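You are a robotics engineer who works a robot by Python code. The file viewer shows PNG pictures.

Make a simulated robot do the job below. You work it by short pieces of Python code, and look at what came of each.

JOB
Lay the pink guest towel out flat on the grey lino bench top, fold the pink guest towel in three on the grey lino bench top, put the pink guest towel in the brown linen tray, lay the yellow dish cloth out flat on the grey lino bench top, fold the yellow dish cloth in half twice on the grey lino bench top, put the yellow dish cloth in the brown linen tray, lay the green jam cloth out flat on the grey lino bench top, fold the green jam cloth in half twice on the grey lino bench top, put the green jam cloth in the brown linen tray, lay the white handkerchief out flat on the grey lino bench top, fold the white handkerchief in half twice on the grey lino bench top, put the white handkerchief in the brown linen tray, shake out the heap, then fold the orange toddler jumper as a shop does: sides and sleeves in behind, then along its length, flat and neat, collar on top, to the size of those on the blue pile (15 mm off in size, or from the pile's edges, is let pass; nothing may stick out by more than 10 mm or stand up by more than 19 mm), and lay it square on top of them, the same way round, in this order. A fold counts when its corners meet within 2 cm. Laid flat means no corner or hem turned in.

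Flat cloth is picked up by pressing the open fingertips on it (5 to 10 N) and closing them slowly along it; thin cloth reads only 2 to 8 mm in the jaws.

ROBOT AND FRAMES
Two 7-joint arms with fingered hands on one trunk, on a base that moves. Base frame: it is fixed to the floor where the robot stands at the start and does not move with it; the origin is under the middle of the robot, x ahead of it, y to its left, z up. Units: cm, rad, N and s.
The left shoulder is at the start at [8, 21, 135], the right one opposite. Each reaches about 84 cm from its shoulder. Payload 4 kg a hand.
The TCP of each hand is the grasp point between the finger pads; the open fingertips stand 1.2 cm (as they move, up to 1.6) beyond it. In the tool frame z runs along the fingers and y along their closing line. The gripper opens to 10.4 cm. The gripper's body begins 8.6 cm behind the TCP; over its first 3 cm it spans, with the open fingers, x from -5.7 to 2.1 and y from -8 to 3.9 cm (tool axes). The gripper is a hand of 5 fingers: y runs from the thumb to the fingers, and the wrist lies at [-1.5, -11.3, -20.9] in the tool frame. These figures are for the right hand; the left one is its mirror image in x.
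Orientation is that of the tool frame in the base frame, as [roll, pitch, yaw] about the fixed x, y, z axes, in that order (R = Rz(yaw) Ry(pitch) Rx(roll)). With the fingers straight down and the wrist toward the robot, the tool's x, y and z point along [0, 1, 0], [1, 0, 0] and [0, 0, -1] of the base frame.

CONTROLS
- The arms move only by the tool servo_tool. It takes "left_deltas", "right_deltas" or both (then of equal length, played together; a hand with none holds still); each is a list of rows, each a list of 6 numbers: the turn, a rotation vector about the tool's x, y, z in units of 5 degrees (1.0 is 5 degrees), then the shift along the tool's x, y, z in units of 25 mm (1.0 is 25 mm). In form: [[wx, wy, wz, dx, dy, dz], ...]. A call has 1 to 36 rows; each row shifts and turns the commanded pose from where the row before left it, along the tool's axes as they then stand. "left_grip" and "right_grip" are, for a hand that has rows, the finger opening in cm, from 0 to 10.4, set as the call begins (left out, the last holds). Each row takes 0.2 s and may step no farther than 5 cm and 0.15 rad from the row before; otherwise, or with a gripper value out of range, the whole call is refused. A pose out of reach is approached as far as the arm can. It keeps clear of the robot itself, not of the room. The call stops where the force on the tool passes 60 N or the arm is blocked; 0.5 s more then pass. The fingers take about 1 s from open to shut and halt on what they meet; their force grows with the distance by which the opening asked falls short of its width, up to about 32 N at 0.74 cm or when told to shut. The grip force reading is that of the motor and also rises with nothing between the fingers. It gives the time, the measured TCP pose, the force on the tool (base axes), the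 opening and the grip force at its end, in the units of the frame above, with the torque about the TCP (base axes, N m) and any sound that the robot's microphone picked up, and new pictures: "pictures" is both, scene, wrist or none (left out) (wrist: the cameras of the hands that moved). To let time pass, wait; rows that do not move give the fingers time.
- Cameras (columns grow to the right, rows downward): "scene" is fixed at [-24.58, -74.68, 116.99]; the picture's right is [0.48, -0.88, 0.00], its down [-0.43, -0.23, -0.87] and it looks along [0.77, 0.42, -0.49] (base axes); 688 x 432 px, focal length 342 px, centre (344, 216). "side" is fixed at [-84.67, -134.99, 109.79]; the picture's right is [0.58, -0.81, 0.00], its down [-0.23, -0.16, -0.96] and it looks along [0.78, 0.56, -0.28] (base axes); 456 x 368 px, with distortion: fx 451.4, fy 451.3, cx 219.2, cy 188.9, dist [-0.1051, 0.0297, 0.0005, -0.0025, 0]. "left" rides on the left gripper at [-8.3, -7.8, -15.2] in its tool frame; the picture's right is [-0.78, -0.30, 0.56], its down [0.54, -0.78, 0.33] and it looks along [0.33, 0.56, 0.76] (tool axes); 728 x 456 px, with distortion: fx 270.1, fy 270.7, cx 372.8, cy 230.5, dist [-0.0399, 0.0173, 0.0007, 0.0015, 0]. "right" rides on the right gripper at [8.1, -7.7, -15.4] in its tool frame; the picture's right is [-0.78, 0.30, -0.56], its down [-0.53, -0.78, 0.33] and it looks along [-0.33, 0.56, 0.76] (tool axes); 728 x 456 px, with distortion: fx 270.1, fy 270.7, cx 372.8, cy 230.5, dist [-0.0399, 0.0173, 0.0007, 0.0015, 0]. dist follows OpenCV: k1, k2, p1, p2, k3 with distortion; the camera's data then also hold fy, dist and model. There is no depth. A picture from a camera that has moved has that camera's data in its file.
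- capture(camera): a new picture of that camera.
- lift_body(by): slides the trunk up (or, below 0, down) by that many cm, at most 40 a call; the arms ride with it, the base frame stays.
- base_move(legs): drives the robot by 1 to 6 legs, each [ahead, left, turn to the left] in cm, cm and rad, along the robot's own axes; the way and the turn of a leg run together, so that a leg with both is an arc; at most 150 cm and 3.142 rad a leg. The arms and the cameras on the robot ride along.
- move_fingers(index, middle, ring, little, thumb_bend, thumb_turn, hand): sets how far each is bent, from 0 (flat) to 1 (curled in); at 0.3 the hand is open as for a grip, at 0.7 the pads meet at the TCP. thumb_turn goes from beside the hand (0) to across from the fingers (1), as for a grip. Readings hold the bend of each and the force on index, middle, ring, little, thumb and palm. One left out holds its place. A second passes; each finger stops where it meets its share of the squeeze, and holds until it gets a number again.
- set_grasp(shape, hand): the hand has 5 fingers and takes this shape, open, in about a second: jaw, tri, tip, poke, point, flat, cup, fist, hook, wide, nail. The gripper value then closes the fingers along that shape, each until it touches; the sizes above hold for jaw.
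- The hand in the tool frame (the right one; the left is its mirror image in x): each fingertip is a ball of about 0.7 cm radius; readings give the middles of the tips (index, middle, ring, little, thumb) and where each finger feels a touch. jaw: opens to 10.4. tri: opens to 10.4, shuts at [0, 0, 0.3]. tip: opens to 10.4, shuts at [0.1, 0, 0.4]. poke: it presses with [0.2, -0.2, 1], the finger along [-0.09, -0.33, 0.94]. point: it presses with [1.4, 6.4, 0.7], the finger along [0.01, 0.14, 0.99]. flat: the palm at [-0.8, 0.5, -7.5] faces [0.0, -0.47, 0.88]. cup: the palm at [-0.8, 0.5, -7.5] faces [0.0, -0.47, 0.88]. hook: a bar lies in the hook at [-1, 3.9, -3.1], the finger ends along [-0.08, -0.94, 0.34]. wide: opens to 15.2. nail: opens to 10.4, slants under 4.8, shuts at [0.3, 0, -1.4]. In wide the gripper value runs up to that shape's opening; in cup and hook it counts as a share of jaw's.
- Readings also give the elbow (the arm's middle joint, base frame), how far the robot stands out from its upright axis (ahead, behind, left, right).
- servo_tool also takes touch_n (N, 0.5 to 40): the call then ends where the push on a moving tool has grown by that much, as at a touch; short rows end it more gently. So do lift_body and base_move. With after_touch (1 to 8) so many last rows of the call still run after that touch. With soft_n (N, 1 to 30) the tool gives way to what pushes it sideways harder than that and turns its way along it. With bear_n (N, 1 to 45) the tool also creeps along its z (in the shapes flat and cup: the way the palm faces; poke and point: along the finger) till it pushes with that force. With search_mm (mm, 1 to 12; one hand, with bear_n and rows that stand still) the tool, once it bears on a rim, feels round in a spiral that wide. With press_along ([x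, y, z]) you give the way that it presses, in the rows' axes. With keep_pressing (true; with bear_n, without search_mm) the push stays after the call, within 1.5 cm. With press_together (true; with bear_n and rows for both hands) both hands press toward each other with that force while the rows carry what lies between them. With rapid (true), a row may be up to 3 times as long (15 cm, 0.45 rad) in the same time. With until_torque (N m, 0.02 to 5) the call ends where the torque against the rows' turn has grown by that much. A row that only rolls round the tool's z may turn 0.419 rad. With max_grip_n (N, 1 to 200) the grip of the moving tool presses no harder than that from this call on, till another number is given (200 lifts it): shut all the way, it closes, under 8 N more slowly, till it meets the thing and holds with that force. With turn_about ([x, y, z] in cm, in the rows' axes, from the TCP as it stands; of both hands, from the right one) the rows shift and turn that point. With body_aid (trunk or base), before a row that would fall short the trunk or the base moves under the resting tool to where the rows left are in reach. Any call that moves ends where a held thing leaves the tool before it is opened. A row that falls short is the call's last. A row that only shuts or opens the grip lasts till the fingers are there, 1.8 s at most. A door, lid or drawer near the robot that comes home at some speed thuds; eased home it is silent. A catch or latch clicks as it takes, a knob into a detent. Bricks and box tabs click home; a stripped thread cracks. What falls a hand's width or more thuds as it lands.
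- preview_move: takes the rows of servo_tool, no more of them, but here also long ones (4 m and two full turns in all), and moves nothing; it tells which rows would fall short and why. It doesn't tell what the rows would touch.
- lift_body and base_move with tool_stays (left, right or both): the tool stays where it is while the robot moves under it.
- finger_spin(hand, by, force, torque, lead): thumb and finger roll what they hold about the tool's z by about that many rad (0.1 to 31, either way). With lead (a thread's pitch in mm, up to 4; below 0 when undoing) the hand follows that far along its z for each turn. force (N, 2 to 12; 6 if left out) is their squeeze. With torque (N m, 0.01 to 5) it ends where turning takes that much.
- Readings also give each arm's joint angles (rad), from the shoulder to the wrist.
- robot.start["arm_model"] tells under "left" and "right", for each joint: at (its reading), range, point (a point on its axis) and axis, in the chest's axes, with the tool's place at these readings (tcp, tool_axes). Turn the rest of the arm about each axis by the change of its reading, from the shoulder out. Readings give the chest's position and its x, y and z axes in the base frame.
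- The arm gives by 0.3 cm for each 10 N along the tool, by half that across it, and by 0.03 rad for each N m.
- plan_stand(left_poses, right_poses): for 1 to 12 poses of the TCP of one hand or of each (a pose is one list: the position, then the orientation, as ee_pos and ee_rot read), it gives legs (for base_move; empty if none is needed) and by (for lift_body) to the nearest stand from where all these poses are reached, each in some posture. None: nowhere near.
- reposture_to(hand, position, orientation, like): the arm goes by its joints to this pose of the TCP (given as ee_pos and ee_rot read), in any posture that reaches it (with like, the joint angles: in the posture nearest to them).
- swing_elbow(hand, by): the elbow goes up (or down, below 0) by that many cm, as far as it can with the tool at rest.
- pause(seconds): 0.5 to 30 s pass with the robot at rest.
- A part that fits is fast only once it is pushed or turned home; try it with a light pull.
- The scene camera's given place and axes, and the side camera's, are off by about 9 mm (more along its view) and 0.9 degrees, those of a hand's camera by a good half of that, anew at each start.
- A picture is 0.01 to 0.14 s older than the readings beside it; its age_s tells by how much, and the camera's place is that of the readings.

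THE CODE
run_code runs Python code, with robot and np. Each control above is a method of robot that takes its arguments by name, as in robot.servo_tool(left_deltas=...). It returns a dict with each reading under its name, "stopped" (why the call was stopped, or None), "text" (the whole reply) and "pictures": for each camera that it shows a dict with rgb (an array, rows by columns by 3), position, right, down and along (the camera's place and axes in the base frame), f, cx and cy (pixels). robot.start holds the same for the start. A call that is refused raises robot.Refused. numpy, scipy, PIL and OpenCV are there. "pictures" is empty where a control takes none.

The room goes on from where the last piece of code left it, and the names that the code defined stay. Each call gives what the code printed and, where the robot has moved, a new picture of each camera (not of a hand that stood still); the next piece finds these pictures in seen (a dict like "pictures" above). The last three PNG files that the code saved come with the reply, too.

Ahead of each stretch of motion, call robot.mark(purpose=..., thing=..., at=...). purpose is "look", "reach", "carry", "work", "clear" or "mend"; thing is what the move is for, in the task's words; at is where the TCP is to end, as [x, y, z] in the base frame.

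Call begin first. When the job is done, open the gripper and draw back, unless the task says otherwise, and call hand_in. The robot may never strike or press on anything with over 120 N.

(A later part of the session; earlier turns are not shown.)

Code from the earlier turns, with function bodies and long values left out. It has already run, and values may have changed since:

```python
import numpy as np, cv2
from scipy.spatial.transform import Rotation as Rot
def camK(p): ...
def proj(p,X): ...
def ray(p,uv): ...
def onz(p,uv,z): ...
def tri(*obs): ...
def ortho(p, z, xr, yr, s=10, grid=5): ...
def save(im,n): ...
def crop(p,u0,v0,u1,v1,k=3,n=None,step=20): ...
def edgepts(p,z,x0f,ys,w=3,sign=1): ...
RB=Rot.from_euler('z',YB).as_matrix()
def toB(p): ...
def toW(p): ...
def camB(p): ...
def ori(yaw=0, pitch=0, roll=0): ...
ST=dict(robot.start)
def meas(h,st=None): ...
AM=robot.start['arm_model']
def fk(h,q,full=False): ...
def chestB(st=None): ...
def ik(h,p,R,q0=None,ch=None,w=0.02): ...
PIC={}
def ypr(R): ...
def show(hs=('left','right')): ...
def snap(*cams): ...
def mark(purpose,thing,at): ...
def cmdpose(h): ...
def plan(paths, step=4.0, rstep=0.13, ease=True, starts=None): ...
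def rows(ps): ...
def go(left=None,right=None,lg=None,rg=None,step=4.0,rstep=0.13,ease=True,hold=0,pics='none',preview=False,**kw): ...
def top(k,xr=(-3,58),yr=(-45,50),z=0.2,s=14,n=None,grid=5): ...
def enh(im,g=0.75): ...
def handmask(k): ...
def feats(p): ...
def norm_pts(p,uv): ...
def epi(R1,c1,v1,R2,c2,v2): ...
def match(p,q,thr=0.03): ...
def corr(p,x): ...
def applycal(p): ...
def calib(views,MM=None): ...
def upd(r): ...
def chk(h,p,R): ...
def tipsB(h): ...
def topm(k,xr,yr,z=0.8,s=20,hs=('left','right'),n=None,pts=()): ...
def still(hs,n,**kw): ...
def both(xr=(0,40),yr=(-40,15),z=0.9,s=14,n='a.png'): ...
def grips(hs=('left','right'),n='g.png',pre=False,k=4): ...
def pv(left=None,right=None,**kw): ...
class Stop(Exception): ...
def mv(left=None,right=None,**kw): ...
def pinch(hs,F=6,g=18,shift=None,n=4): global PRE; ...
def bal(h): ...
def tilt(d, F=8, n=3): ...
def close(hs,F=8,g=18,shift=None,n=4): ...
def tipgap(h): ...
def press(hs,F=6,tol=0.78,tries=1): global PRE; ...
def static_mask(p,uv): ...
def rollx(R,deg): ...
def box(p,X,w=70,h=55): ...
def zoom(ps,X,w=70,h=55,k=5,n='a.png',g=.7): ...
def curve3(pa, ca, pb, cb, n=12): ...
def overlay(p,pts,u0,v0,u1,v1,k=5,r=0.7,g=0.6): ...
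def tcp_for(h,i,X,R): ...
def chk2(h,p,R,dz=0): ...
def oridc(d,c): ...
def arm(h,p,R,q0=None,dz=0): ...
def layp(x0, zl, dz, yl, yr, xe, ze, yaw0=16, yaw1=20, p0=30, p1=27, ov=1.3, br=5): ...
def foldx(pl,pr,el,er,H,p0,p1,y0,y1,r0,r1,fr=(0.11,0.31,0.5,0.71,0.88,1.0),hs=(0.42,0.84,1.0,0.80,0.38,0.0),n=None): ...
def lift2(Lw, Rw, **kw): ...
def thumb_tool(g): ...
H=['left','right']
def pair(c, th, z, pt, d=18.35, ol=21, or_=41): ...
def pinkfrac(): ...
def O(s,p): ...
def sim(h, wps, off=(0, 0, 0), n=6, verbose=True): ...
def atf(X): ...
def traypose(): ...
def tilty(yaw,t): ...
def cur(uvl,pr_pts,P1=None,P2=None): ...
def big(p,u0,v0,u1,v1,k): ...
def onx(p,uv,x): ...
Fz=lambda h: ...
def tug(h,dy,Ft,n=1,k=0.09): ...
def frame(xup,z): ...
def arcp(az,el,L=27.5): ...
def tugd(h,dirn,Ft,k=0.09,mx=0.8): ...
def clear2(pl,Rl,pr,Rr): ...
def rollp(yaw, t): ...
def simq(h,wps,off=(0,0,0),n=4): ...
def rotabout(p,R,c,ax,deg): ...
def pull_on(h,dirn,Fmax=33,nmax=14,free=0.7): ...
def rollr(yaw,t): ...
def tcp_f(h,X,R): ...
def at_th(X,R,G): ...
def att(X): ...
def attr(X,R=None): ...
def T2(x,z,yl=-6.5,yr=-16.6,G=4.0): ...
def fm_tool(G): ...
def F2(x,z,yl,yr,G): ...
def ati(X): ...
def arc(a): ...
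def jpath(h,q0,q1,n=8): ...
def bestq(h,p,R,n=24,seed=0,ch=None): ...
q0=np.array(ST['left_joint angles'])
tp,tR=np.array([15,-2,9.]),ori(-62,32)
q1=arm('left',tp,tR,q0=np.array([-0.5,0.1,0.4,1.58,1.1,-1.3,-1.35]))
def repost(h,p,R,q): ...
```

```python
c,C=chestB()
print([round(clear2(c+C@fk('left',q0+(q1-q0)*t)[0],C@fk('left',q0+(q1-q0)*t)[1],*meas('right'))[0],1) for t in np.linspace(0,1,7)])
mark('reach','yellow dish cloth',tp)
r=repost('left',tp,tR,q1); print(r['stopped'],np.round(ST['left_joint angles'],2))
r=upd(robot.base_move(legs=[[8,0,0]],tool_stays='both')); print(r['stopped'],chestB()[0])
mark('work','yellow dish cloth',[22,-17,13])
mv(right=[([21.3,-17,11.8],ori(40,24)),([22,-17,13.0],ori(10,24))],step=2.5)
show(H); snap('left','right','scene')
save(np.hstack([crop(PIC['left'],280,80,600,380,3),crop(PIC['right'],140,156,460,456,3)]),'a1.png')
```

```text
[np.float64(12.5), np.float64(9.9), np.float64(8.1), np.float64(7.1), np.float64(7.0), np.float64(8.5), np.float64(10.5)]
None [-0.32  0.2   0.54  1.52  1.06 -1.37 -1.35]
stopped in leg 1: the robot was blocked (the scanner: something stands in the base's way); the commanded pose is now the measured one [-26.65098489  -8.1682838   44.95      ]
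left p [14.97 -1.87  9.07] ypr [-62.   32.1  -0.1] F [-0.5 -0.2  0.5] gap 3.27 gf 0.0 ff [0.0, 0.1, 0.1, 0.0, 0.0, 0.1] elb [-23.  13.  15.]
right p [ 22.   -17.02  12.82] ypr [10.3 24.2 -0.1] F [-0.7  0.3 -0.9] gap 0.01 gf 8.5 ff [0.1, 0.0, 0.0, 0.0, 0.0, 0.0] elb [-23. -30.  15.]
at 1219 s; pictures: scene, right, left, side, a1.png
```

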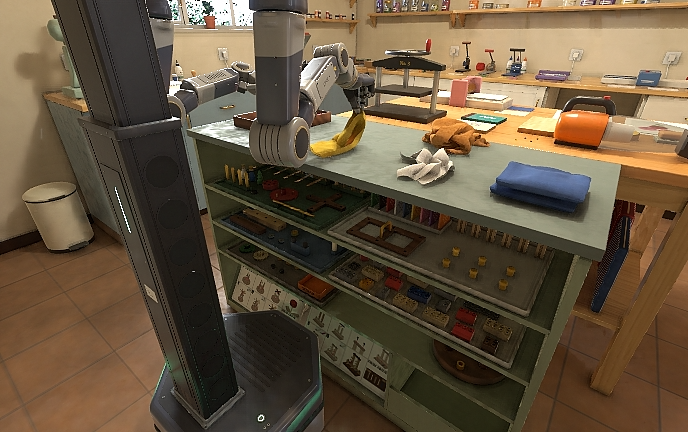

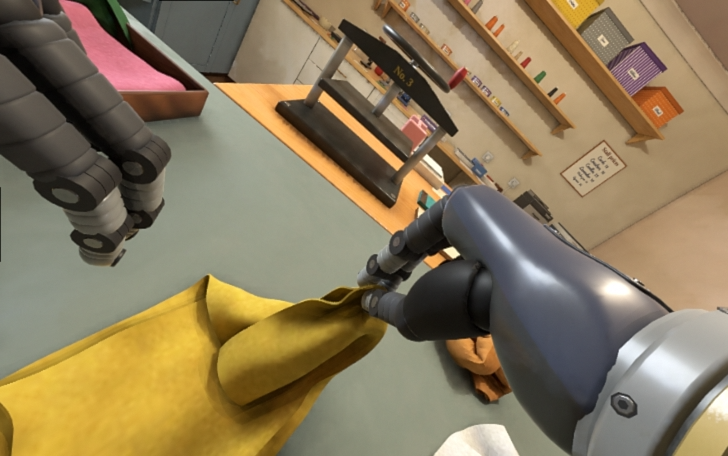

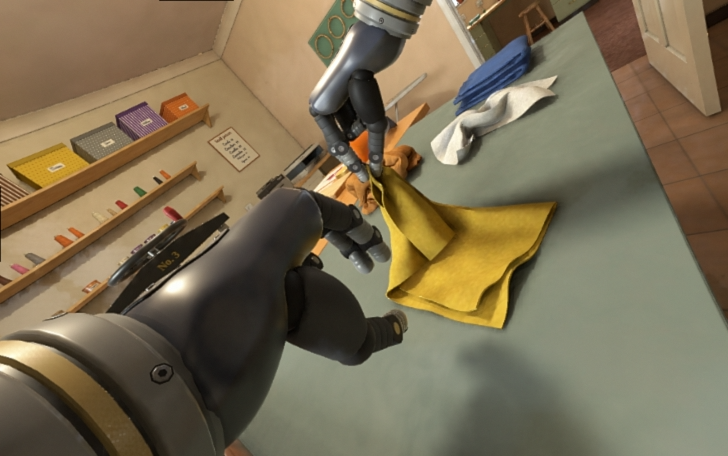

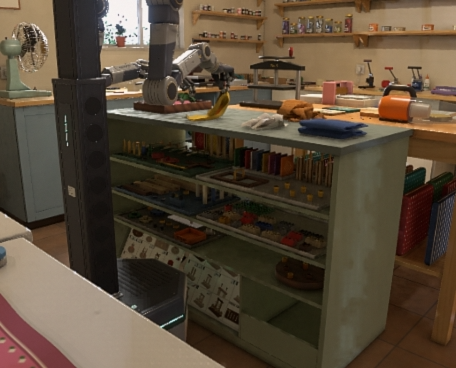

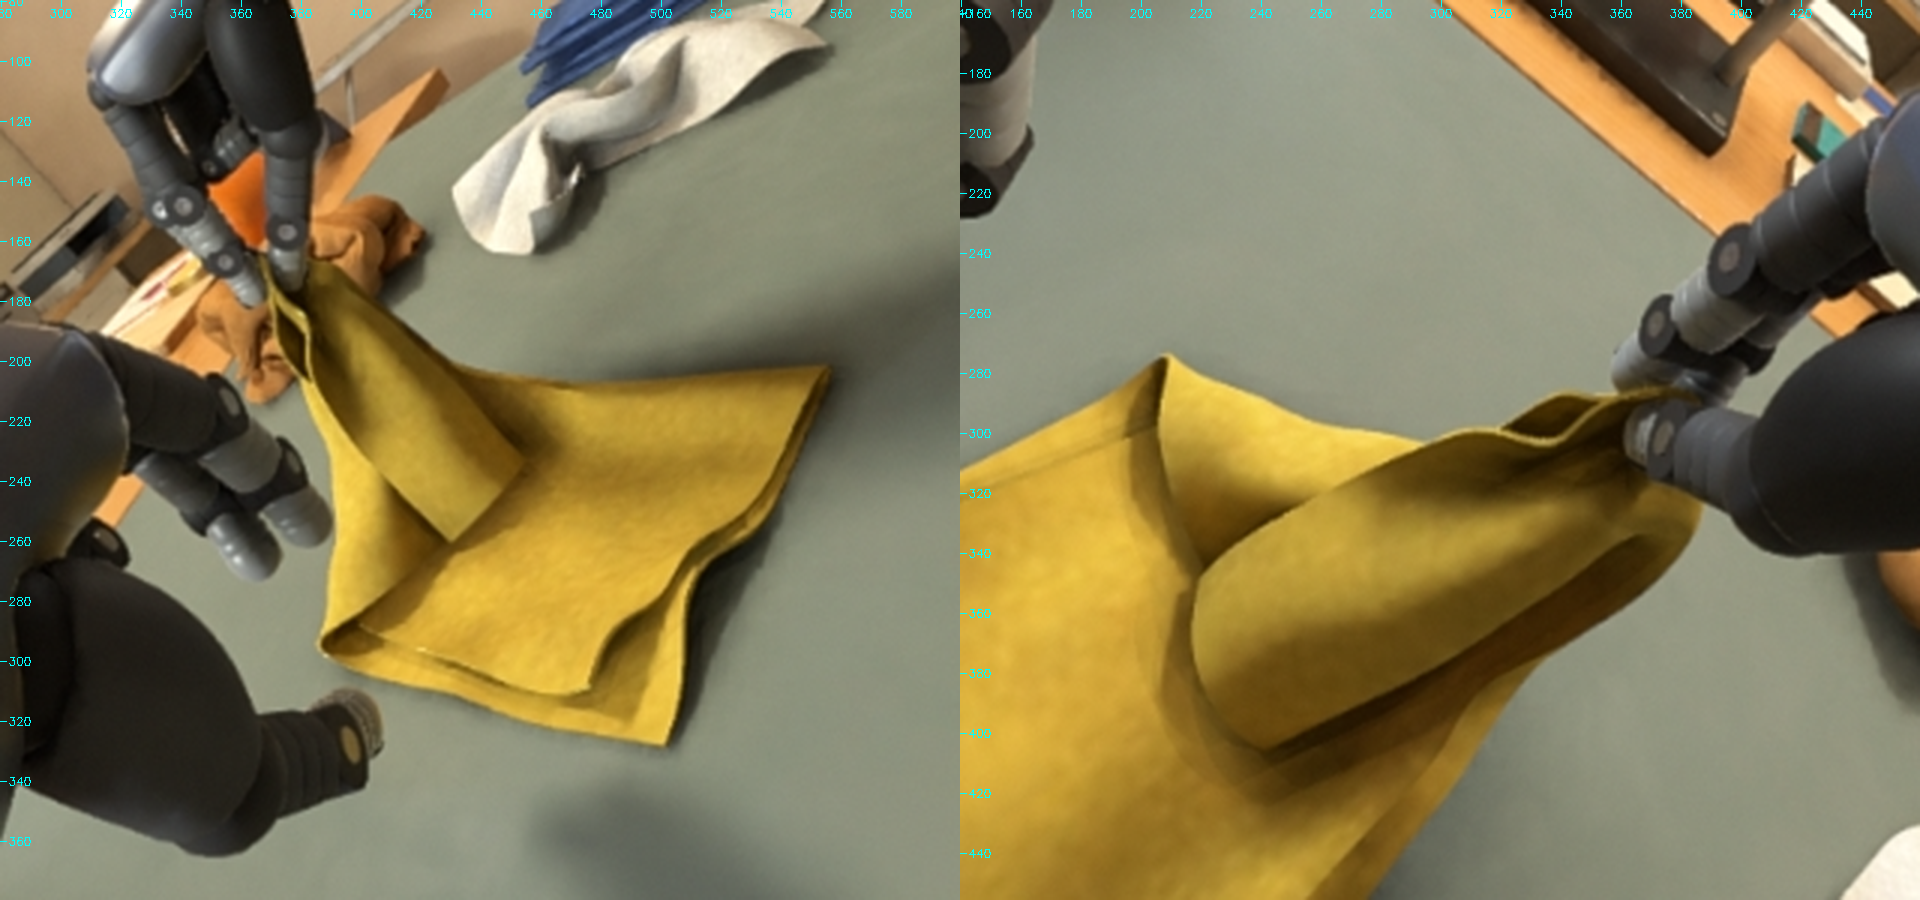

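```python
L,Rr=PIC['left'],PIC['right']
print(tri((L,(430,260)),(Rr,(219,347))), tri((L,(454,234)),(Rr,(240,405))),tri((L,(387,296)),(Rr,(209,274))))
print(curve3(L,[(430,260),(410,242),(397,228),(386,210)],Rr,[(219,347),(232,334),(262,318),(300,301),(320,299)],n=6).round(1))
print(curve3(L,[(390,293),(410,278),(428,263)],Rr,[(209,276),(205,300),(208,322),(219,347)],n=4).round(1))
save(np.hstack([enh(crop(L,350,170,490,310,7,step=10),0.8),enh(crop(Rr,190,270,330,410,7,step=10),0.8)]),'a1.png')
both((-3,35),(-25,5),z=1.0,s=24,n='b1.png')
```

```text
(array([ 18.6401791 , -11.42830328,   1.70156224]), [0.08, 0.08]) (array([ 16.40335879, -14.97887784,   1.51154681]), [0.05, 0.05]) (array([22.96561997, -6.98343601,  1.92015554]), [0.1, 0.1])
[[ 18.6 -11.4   1.7]
 [ 18.8 -11.5   3.2]
 [ 19.6 -12.    4.4]
 [ 20.2 -12.6   5.6]
 [ 20.6 -13.2   6.9]
 [ 20.7 -13.7   8.3]]
[[ 22.5  -7.3   2. ]
 [ 20.9  -8.3   2.1]
 [ 19.7  -9.6   2. ]
 [ 18.9 -11.3   1.5]]
at 1219 s; pictures: a1.png, b1.png
```

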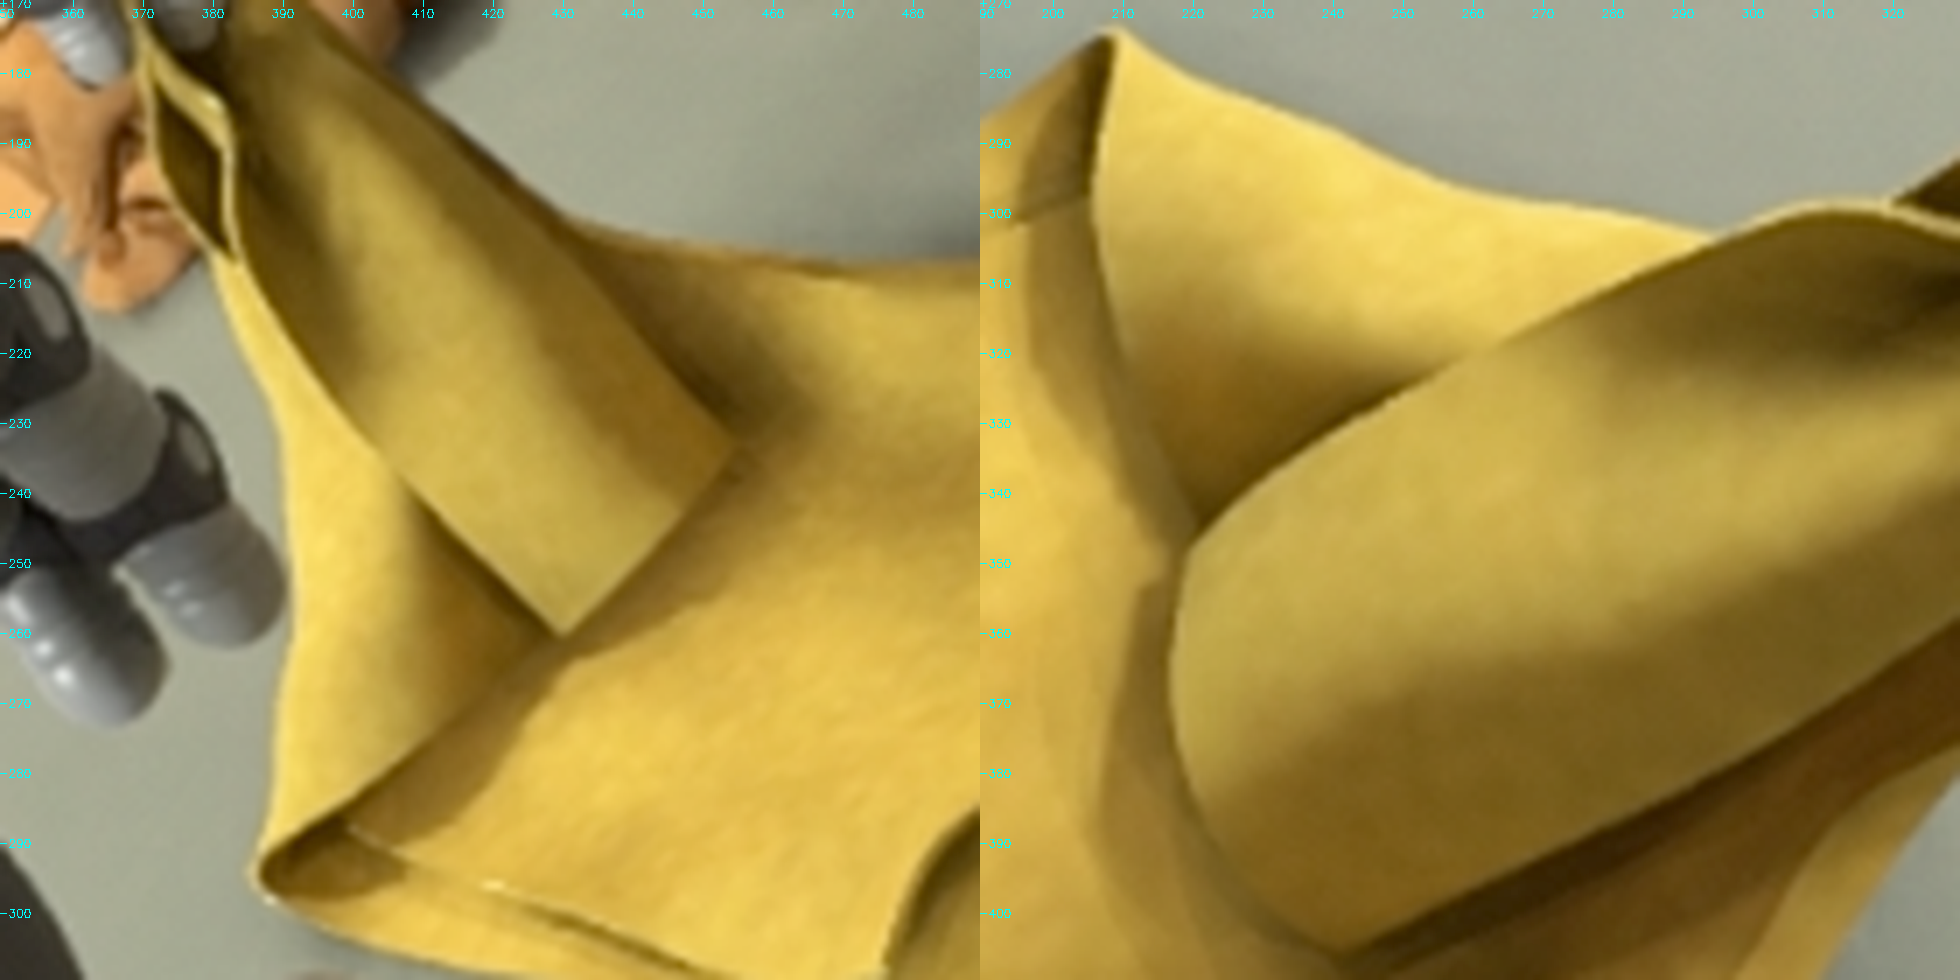

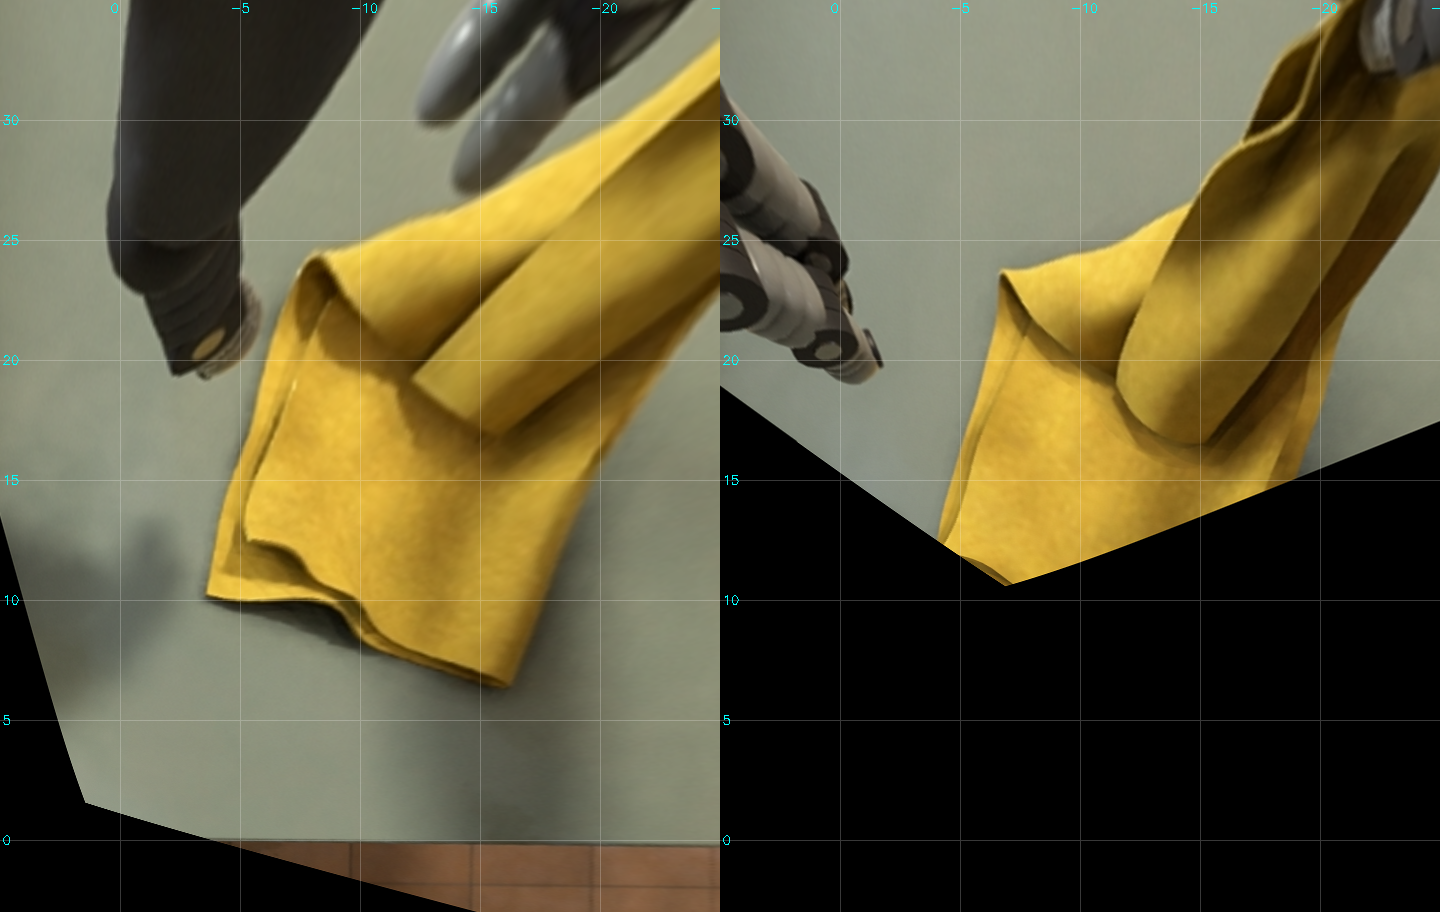

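```python
Rg=rollp(-38,50); G=3.0
E=np.array([19.3,-11.8,3.9]); yv=Rg[:,1]; zv=Rg[:,2]
Fg=E+1.3*yv   # finger centres abreast of the edge
pg=Fg-Rg@fm_tool(G)
print(pg,zv, pg+1.0*zv)
Lw=[([19,-4.5,9],rollp(-42,32)@Rot.from_euler('x',-10,degrees=True).as_matrix()),(pg-2.6*zv,Rg)]
print(ypr(Lw[0][1]),simq('left',Lw+[(pg+0.8*zv,Rg)])); arm('left',pg,Rg)
print([clear2(p,R,*meas('right')) for p,R in Lw+[(pg+0.8*zv,Rg)]])
print(pv(left=Lw))
```

```text
[ 18.7164582  -11.00384366   4.12497566] [-0.47162405 -0.60365126 -0.64278761] [ 18.24483415 -11.60749492   3.48218805]
[-36.66183558   8.468289   -32.39549334] (0.0, np.float64(0.48), array([-10.,   8.,  16.]), array([-0.42,  0.39,  0.48,  1.14,  0.86, -1.44, -0.49]))
left [ 19. -11.   4.] err 0.0 elb [-10.   9.  16.] wr [20.  9. 16.] cam [17. -1. 20.] q [-0.37  0.4   0.42  1.14  0.87 -1.45 -0.47] margin 0.55 j5
[(np.float64(8.323437838059164), 9, 9), (np.float64(5.38741396667494), 1, 0), (np.float64(4.867521714973943), 1, 0)]
True
at 1219 s; pictures: scene, side
```

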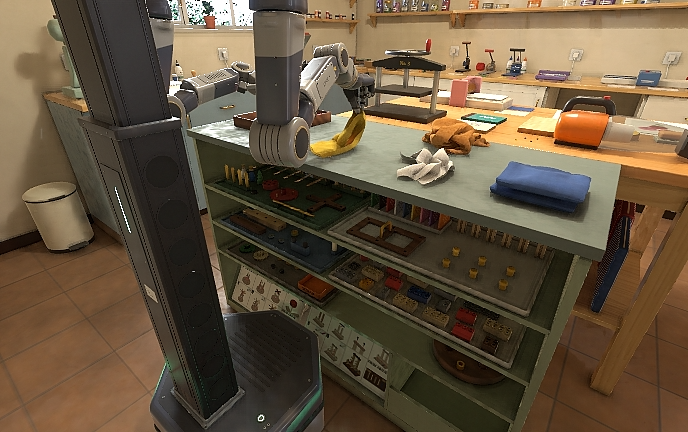

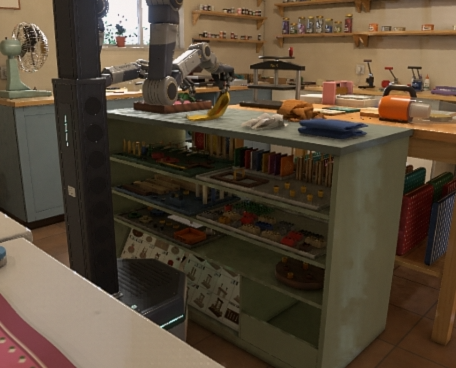

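```python
mark('reach','yellow dish cloth',pg)
Lw[-1]=(pg-2.6*zv+np.array([0,0,-0.5]),Rg)
mv(left=Lw,lg=3.0,step=3)
show(['left']); snap('left','right'); print(tipsB('left').round(1))
save(np.hstack([enh(crop(PIC['left'],300,190,460,350,6,step=10),0.8),enh(crop(PIC['right'],150,240,310,400,6,step=10),0.8)]),'a1.png')
```

```text
left p [20.02 -9.53  5.18] ypr [-38.   -0.1 -49.8] F [-0.8  0.3  1. ] gap 2.71 gf 0.1 ff [0.1, 0.0, 0.1, 0.0, 0.0, 0.0] elb [-9.  8. 17.]
[[ 21.3 -11.5   5.5]
 [ 21.8 -10.7   4.2]
 [ 23.1  -4.6   6.8]
 [ 23.8  -3.5   6.4]
 [ 18.1  -8.2   5. ]]
at 1222 s; pictures: scene, left, side, a1.png
```

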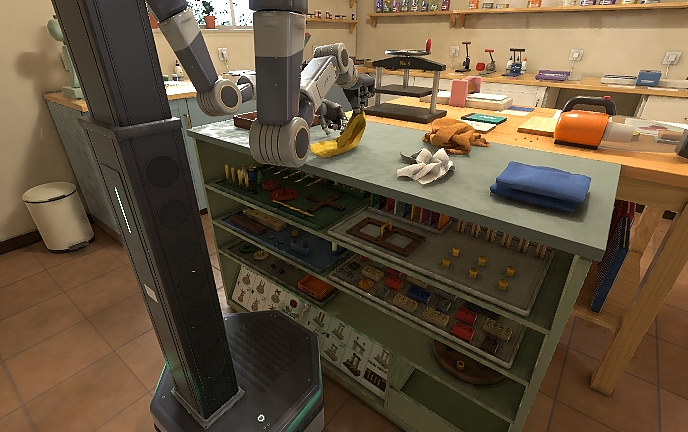

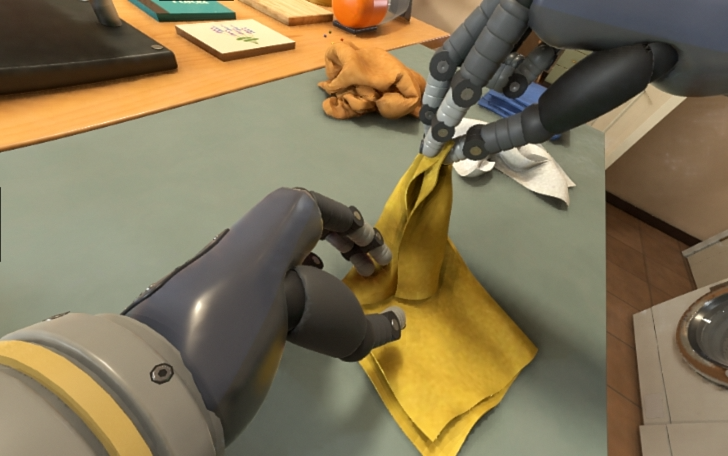

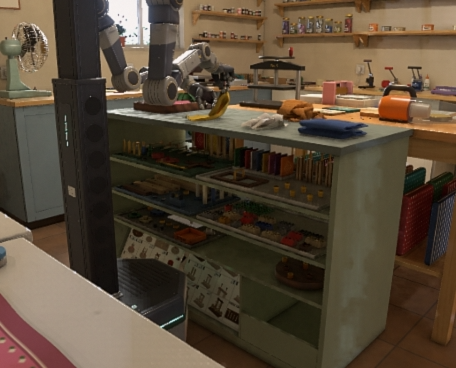

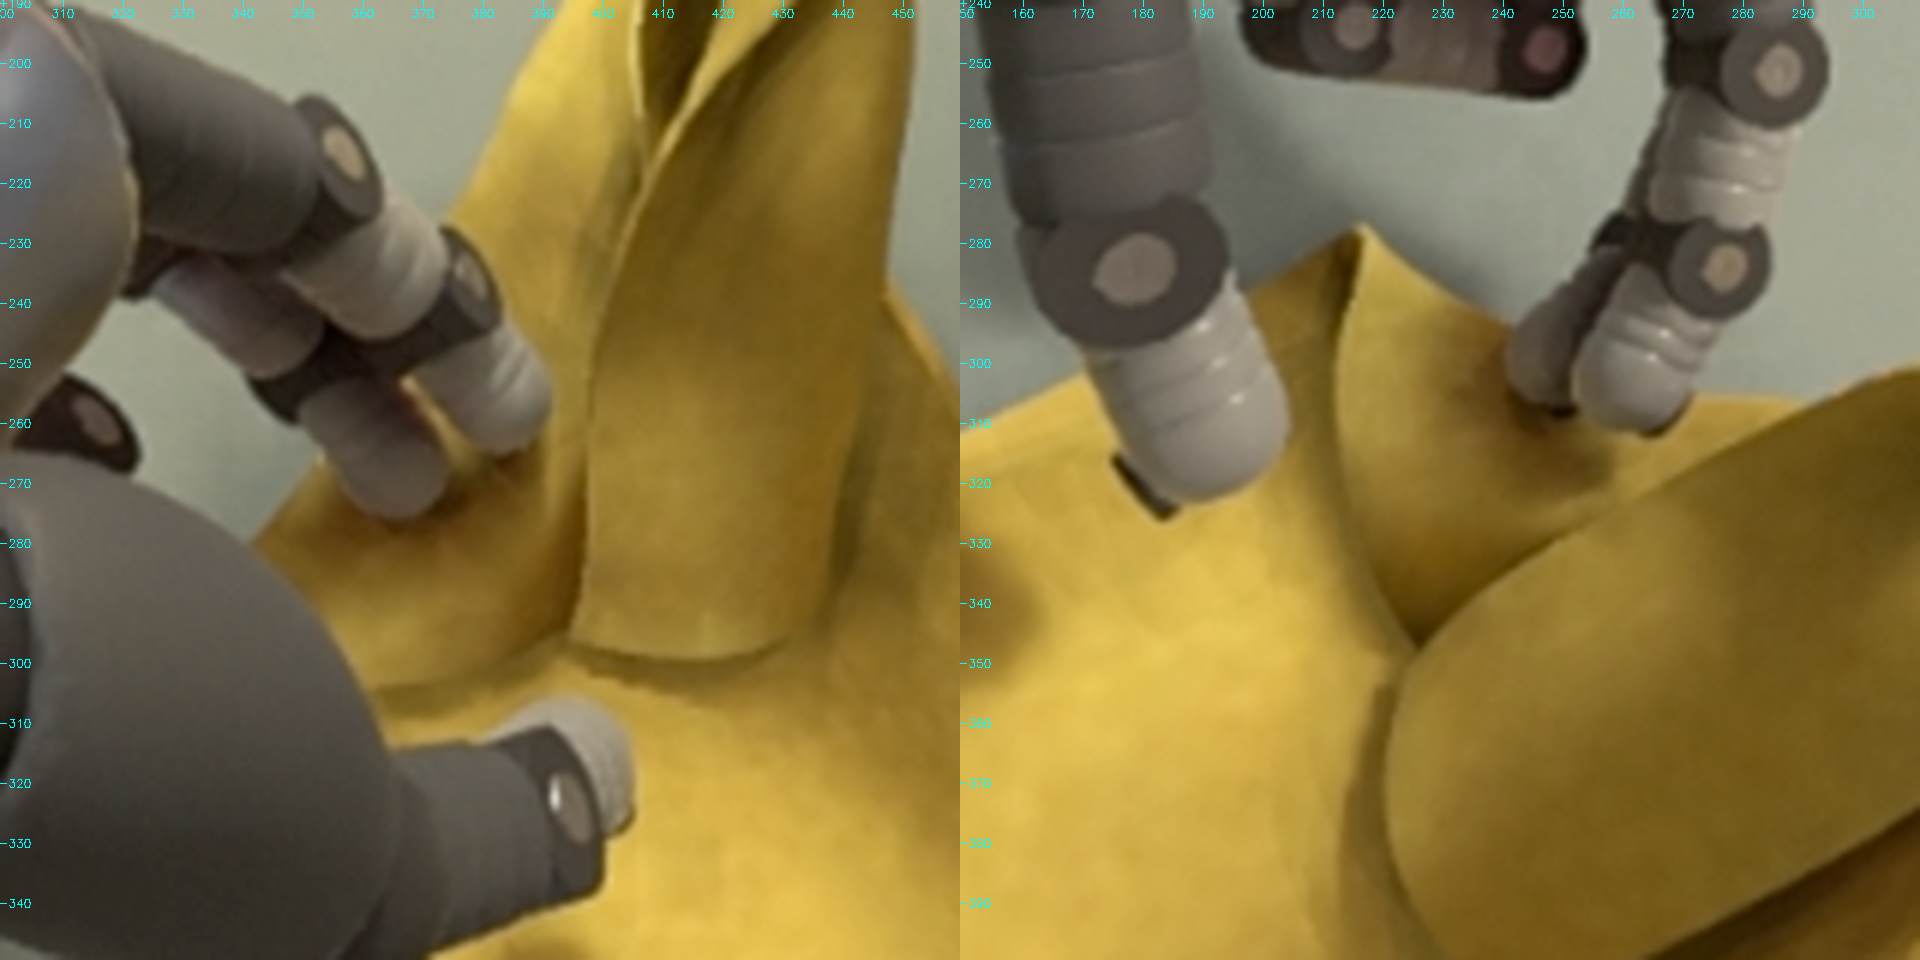

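```python
L,Rr=PIC['left'],PIC['right']
print(curve3(L,[(394,296),(397,280),(398,255),(401,240),(406,220)],Rr,[(223,351),(235,339),(262,322),(300,303),(320,299)],n=6).round(1))
p,R=cmdpose('left'); e1=np.array([-0.62,-0.79,0])
Lw=[(p+0.55*yv+1.0*e1+[0,0,-1.0],R),(p+0.45*yv+3.3*e1+[0,0,-1.25],R)]
mv(left=Lw,step=1.0)
show(['left']); snap('left','right'); print(tipsB('left').round(1))
save(np.hstack([enh(crop(PIC['left'],300,190,460,350,6,step=10),0.8),enh(crop(PIC['right'],150,260,310,420,6,step=10),0.8)]),'a1.png')
```

```text
[[ 18.8 -11.8   1.4]
 [ 19.3 -12.    3.2]
 [ 19.9 -12.5   4.4]
 [ 20.4 -12.9   5.5]
 [ 20.8 -13.4   6.6]
 [ 21.1 -13.8   7.7]]
left p [ 18.24 -12.35   3.95] ypr [-38.   -0.1 -49.8] F [-0.1 -0.   0.1] gap 2.71 gf 0.0 ff [0.1, 0.1, 0.1, 0.0, 0.0, 0.0] elb [-10.   8.  17.]
[[ 19.5 -14.4   4.3]
 [ 20.  -13.5   3. ]
 [ 21.3  -7.5   5.6]
 [ 22.   -6.4   5.2]
 [ 16.3 -11.1   3.8]]
at 1224 s; pictures: scene, left, side, a1.png
```

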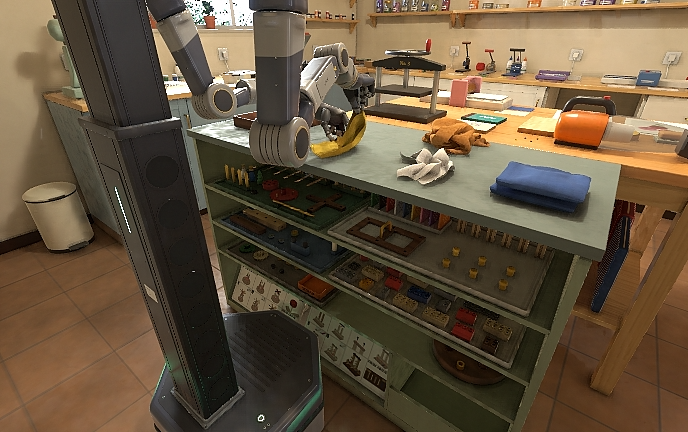

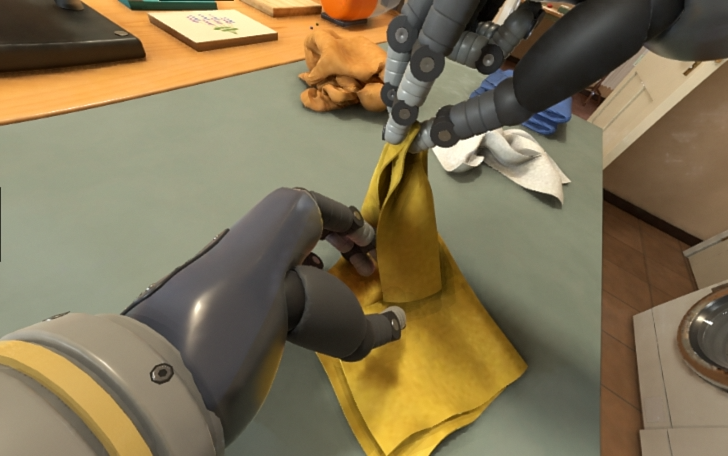

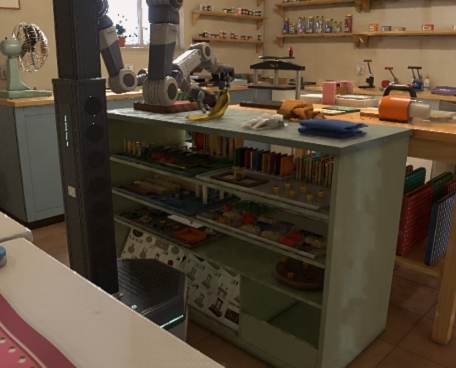

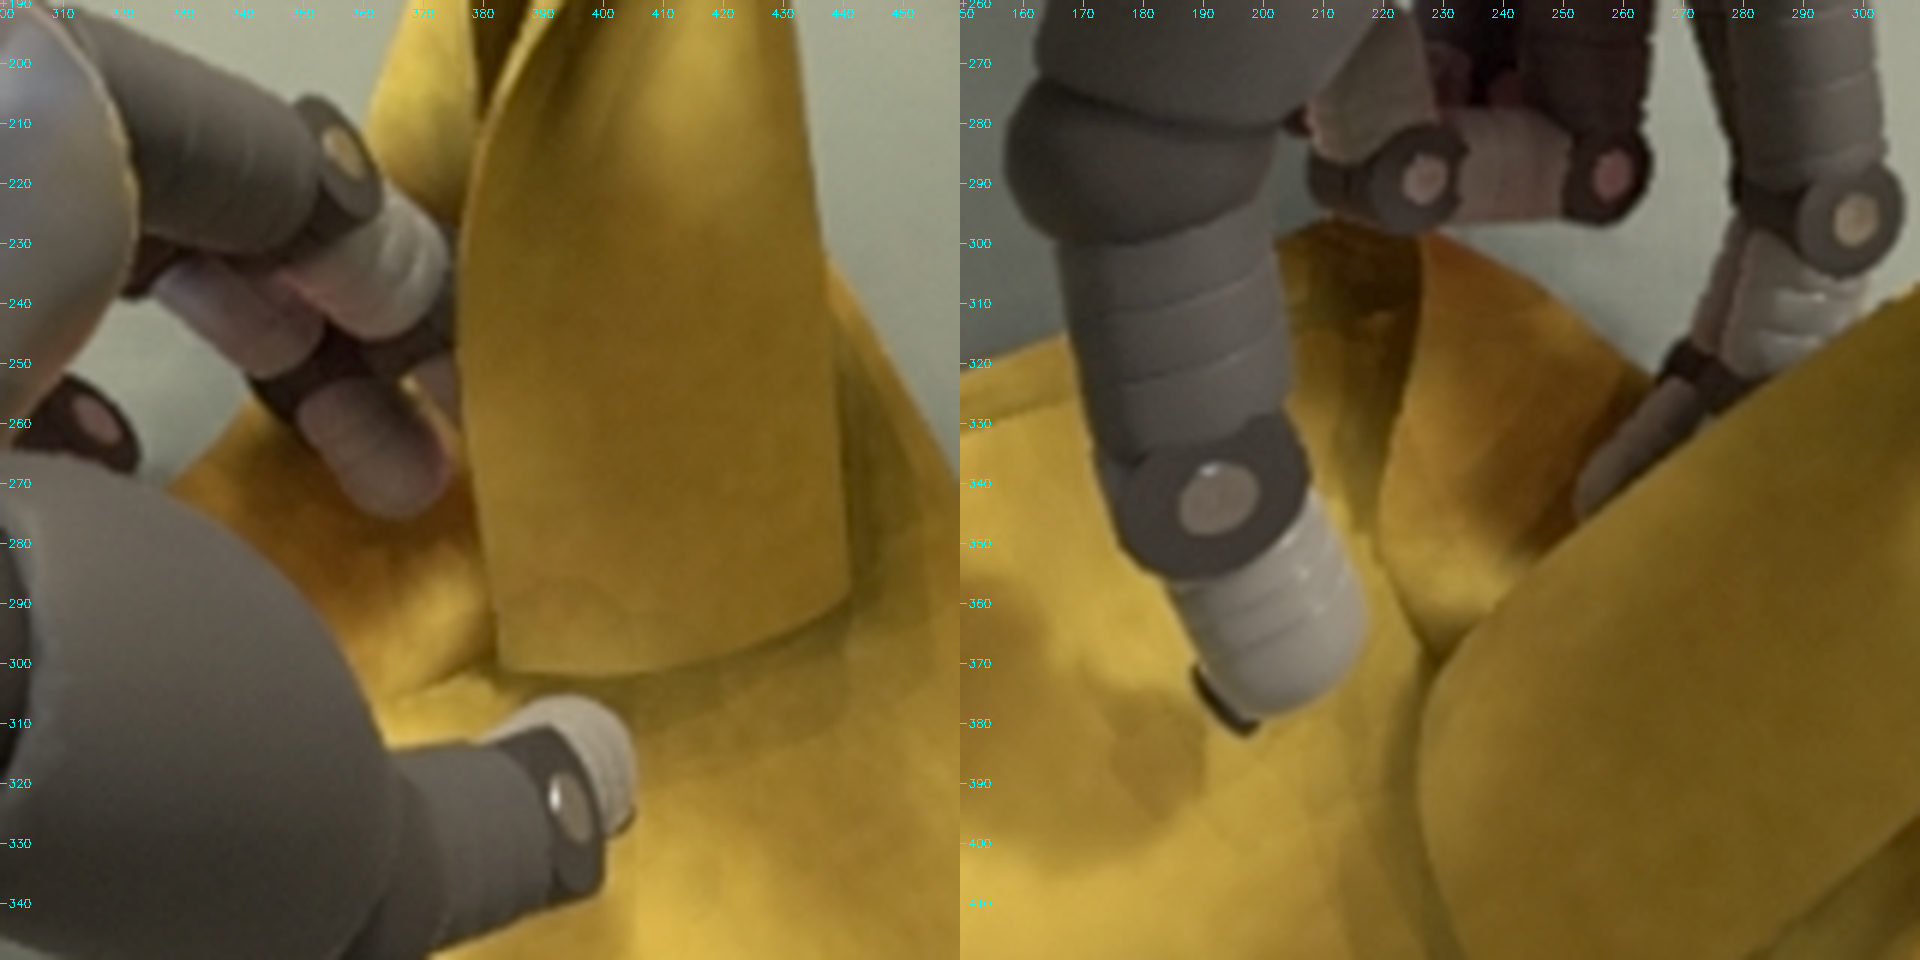

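```python
L,Rr=PIC['left'],PIC['right']
print(curve3(L,[(382,301),(379,275),(376,245),(378,220)],Rr,[(229,370),(240,357),(270,333),(308,307)],n=5).round(1))
p,R=cmdpose('left')
mv(left=[(p+1.4*e1-0.2*yv,R)],step=1.0)
p,R=cmdpose('left')
mv(left=[(p+0.5*yv+0.2*e1,R)],lg=0,step=0.2,max_grip_n=10,hold=6)
show(['left']); print(tipgap('left')); snap('left','right'); print(tipsB('left').round(1))
save(np.hstack([enh(crop(PIC['left'],300,190,460,350,6,step=10),0.8),enh(crop(PIC['right'],150,280,310,440,6,step=10),0.8)]),'a1.png')
```

```text
[[ 17.8 -12.9   1.5]
 [ 18.6 -13.1   3.2]
 [ 19.4 -13.5   4.6]
 [ 20.2 -13.9   5.9]
 [ 20.7 -14.3   7.3]]
left p [ 17.54 -13.87   4.09] ypr [-38.   -0.2 -50. ] F [ 0.9 -0.4  0.2] gap 0.0 gf 9.8 ff [0.0, 0.1, 0.1, 0.1, 0.0, 0.0] elb [-11.   8.  16.]
[0.98, 0.51]
[[ 17.2 -15.    4.5]
 [ 17.6 -13.7   3.3]
 [ 21.2  -8.4   6.4]
 [ 21.8  -7.4   5.8]
 [ 16.9 -13.8   3.9]]
at 1228 s; pictures: scene, left, side, a1.png
```

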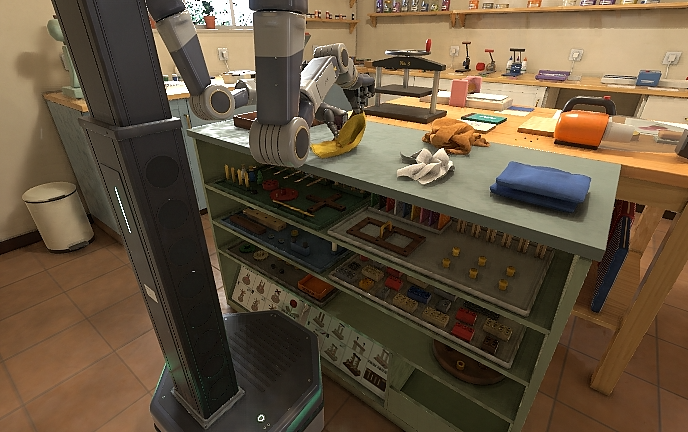

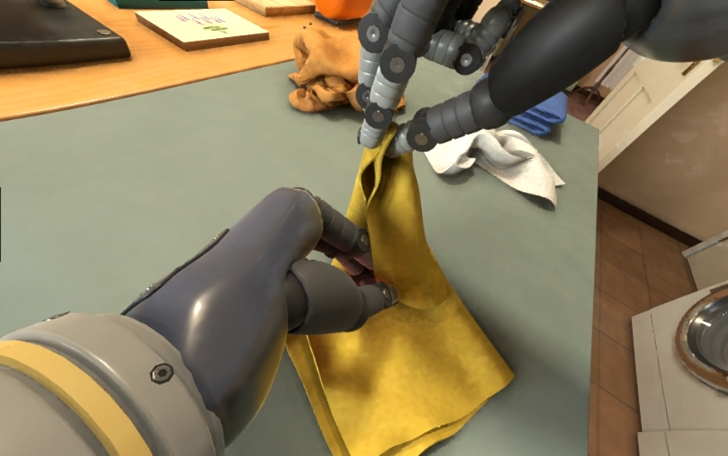

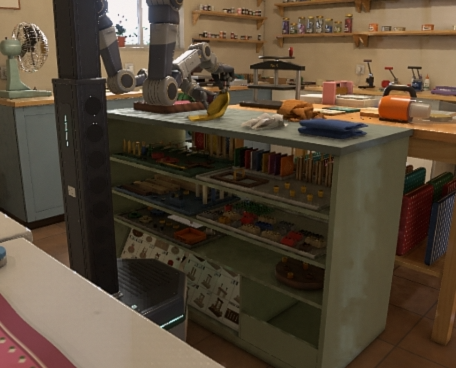

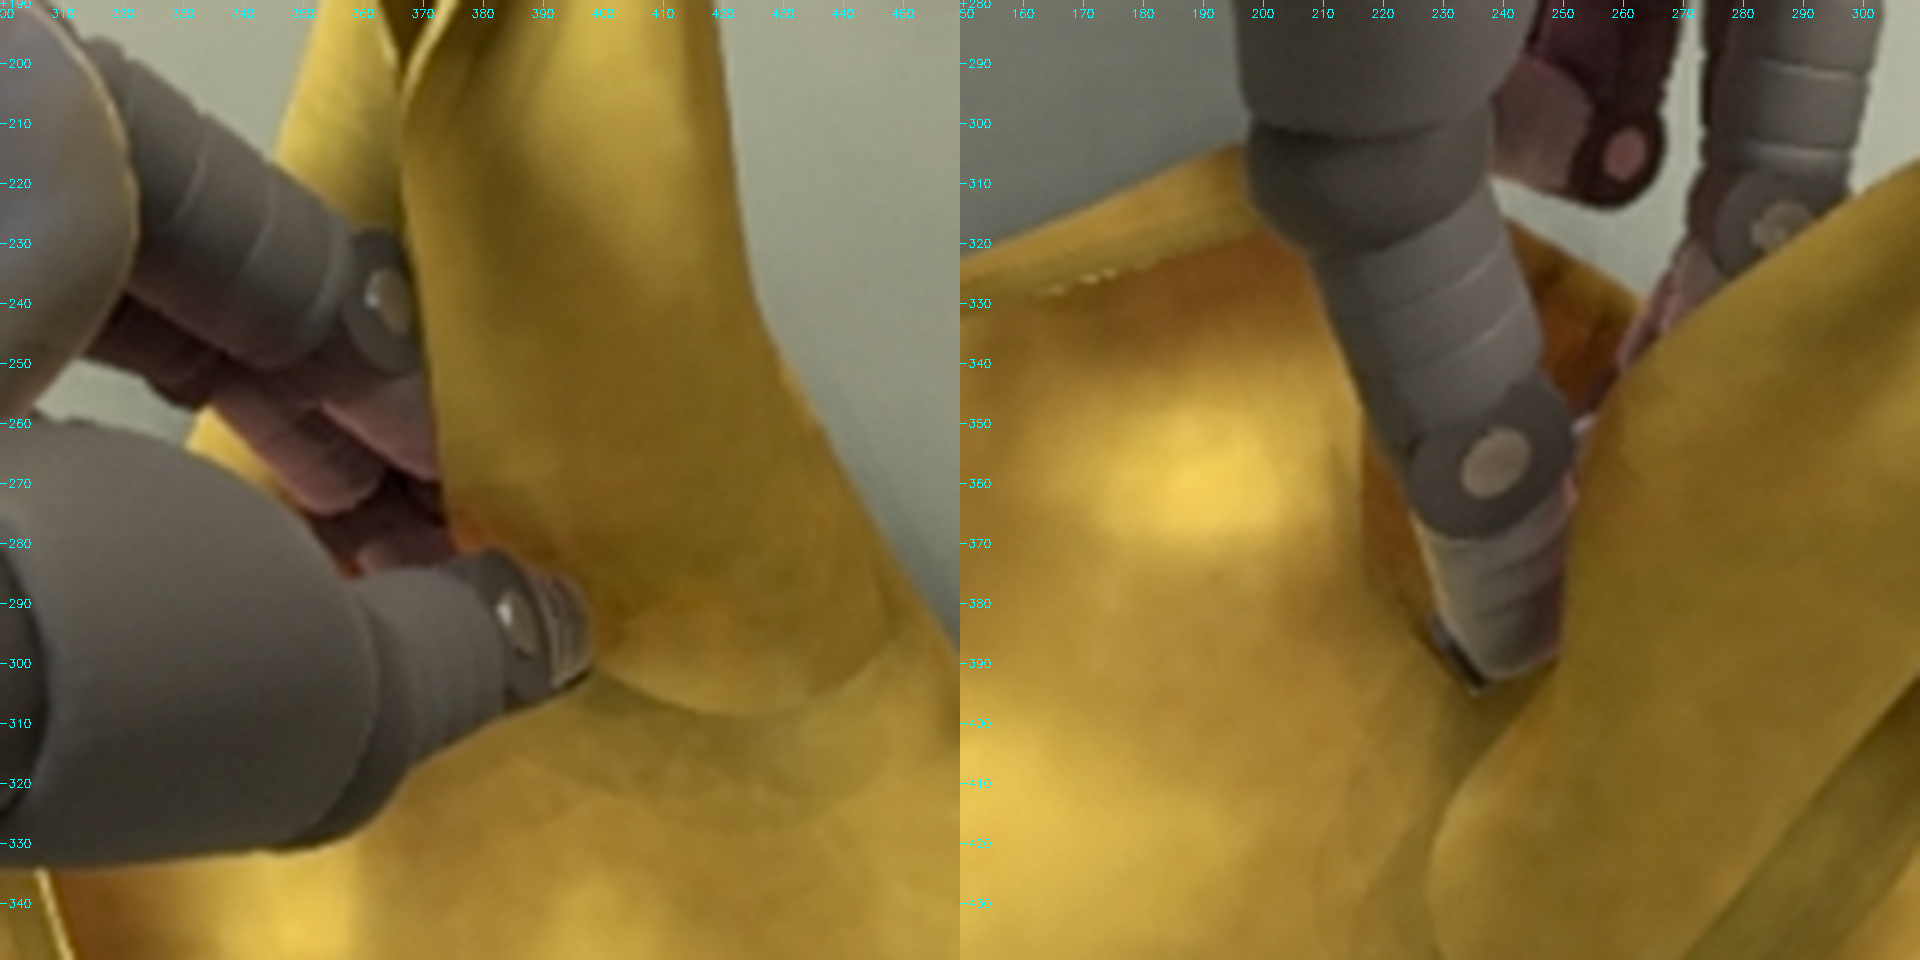

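```python
mark('work','yellow dish cloth',[25,-10,12])
Lw=[([19.8,-11,6.3],rollp(-38,40)),([22.8,-9.8,9.3],ori(-36,10,-22)),([25.3,-10.2,12],ori(-33,20,-6))]
Rw=[([22,-17.6,12.8],ori(10,24)),([22.4,-18.8,12.6],ori(8,24)),([23,-19.8,12.3],ori(6,24))]
for (p,R),(q,Q) in zip(Lw,Rw): print(clear2(p,R,q,Q),np.linalg.norm(np.array(p)-q).round(1))
lift2(Lw,Rw,step=2.0)
show(H); print(tipgap('left')); snap('left','right','scene')
save(np.hstack([crop(PIC['left'],280,156,600,456,3),crop(PIC['right'],140,156,460,456,3)]),'a1.png')
```

```text
(np.float64(3.6332293405852143), 1, 0) 9.5
(np.float64(2.8466041204121435), 9, 9) 9.6
(np.float64(-1.2917677570739086), 9, 9) 9.9
left p [ 25.25 -10.24  11.97] ypr [-33.1  20.2  -6. ] F [ 0.4 -1.2 -0.5] gap 0.0 gf 9.7 ff [0.0, 0.1, 0.0, 0.0, 0.0, 0.0] elb [-14.   9.  15.]
right p [ 23.01 -19.88  12.5 ] ypr [ 6.  23.6  0.1] F [-0.   2.2  0. ] gap 0.01 gf 9.3 ff [0.1, 0.0, 0.0, 0.0, 0.0, 0.0] elb [-22. -30.  15.]
[0.98, 0.42]
at 1230 s; pictures: scene, right, left, side, a1.png
```

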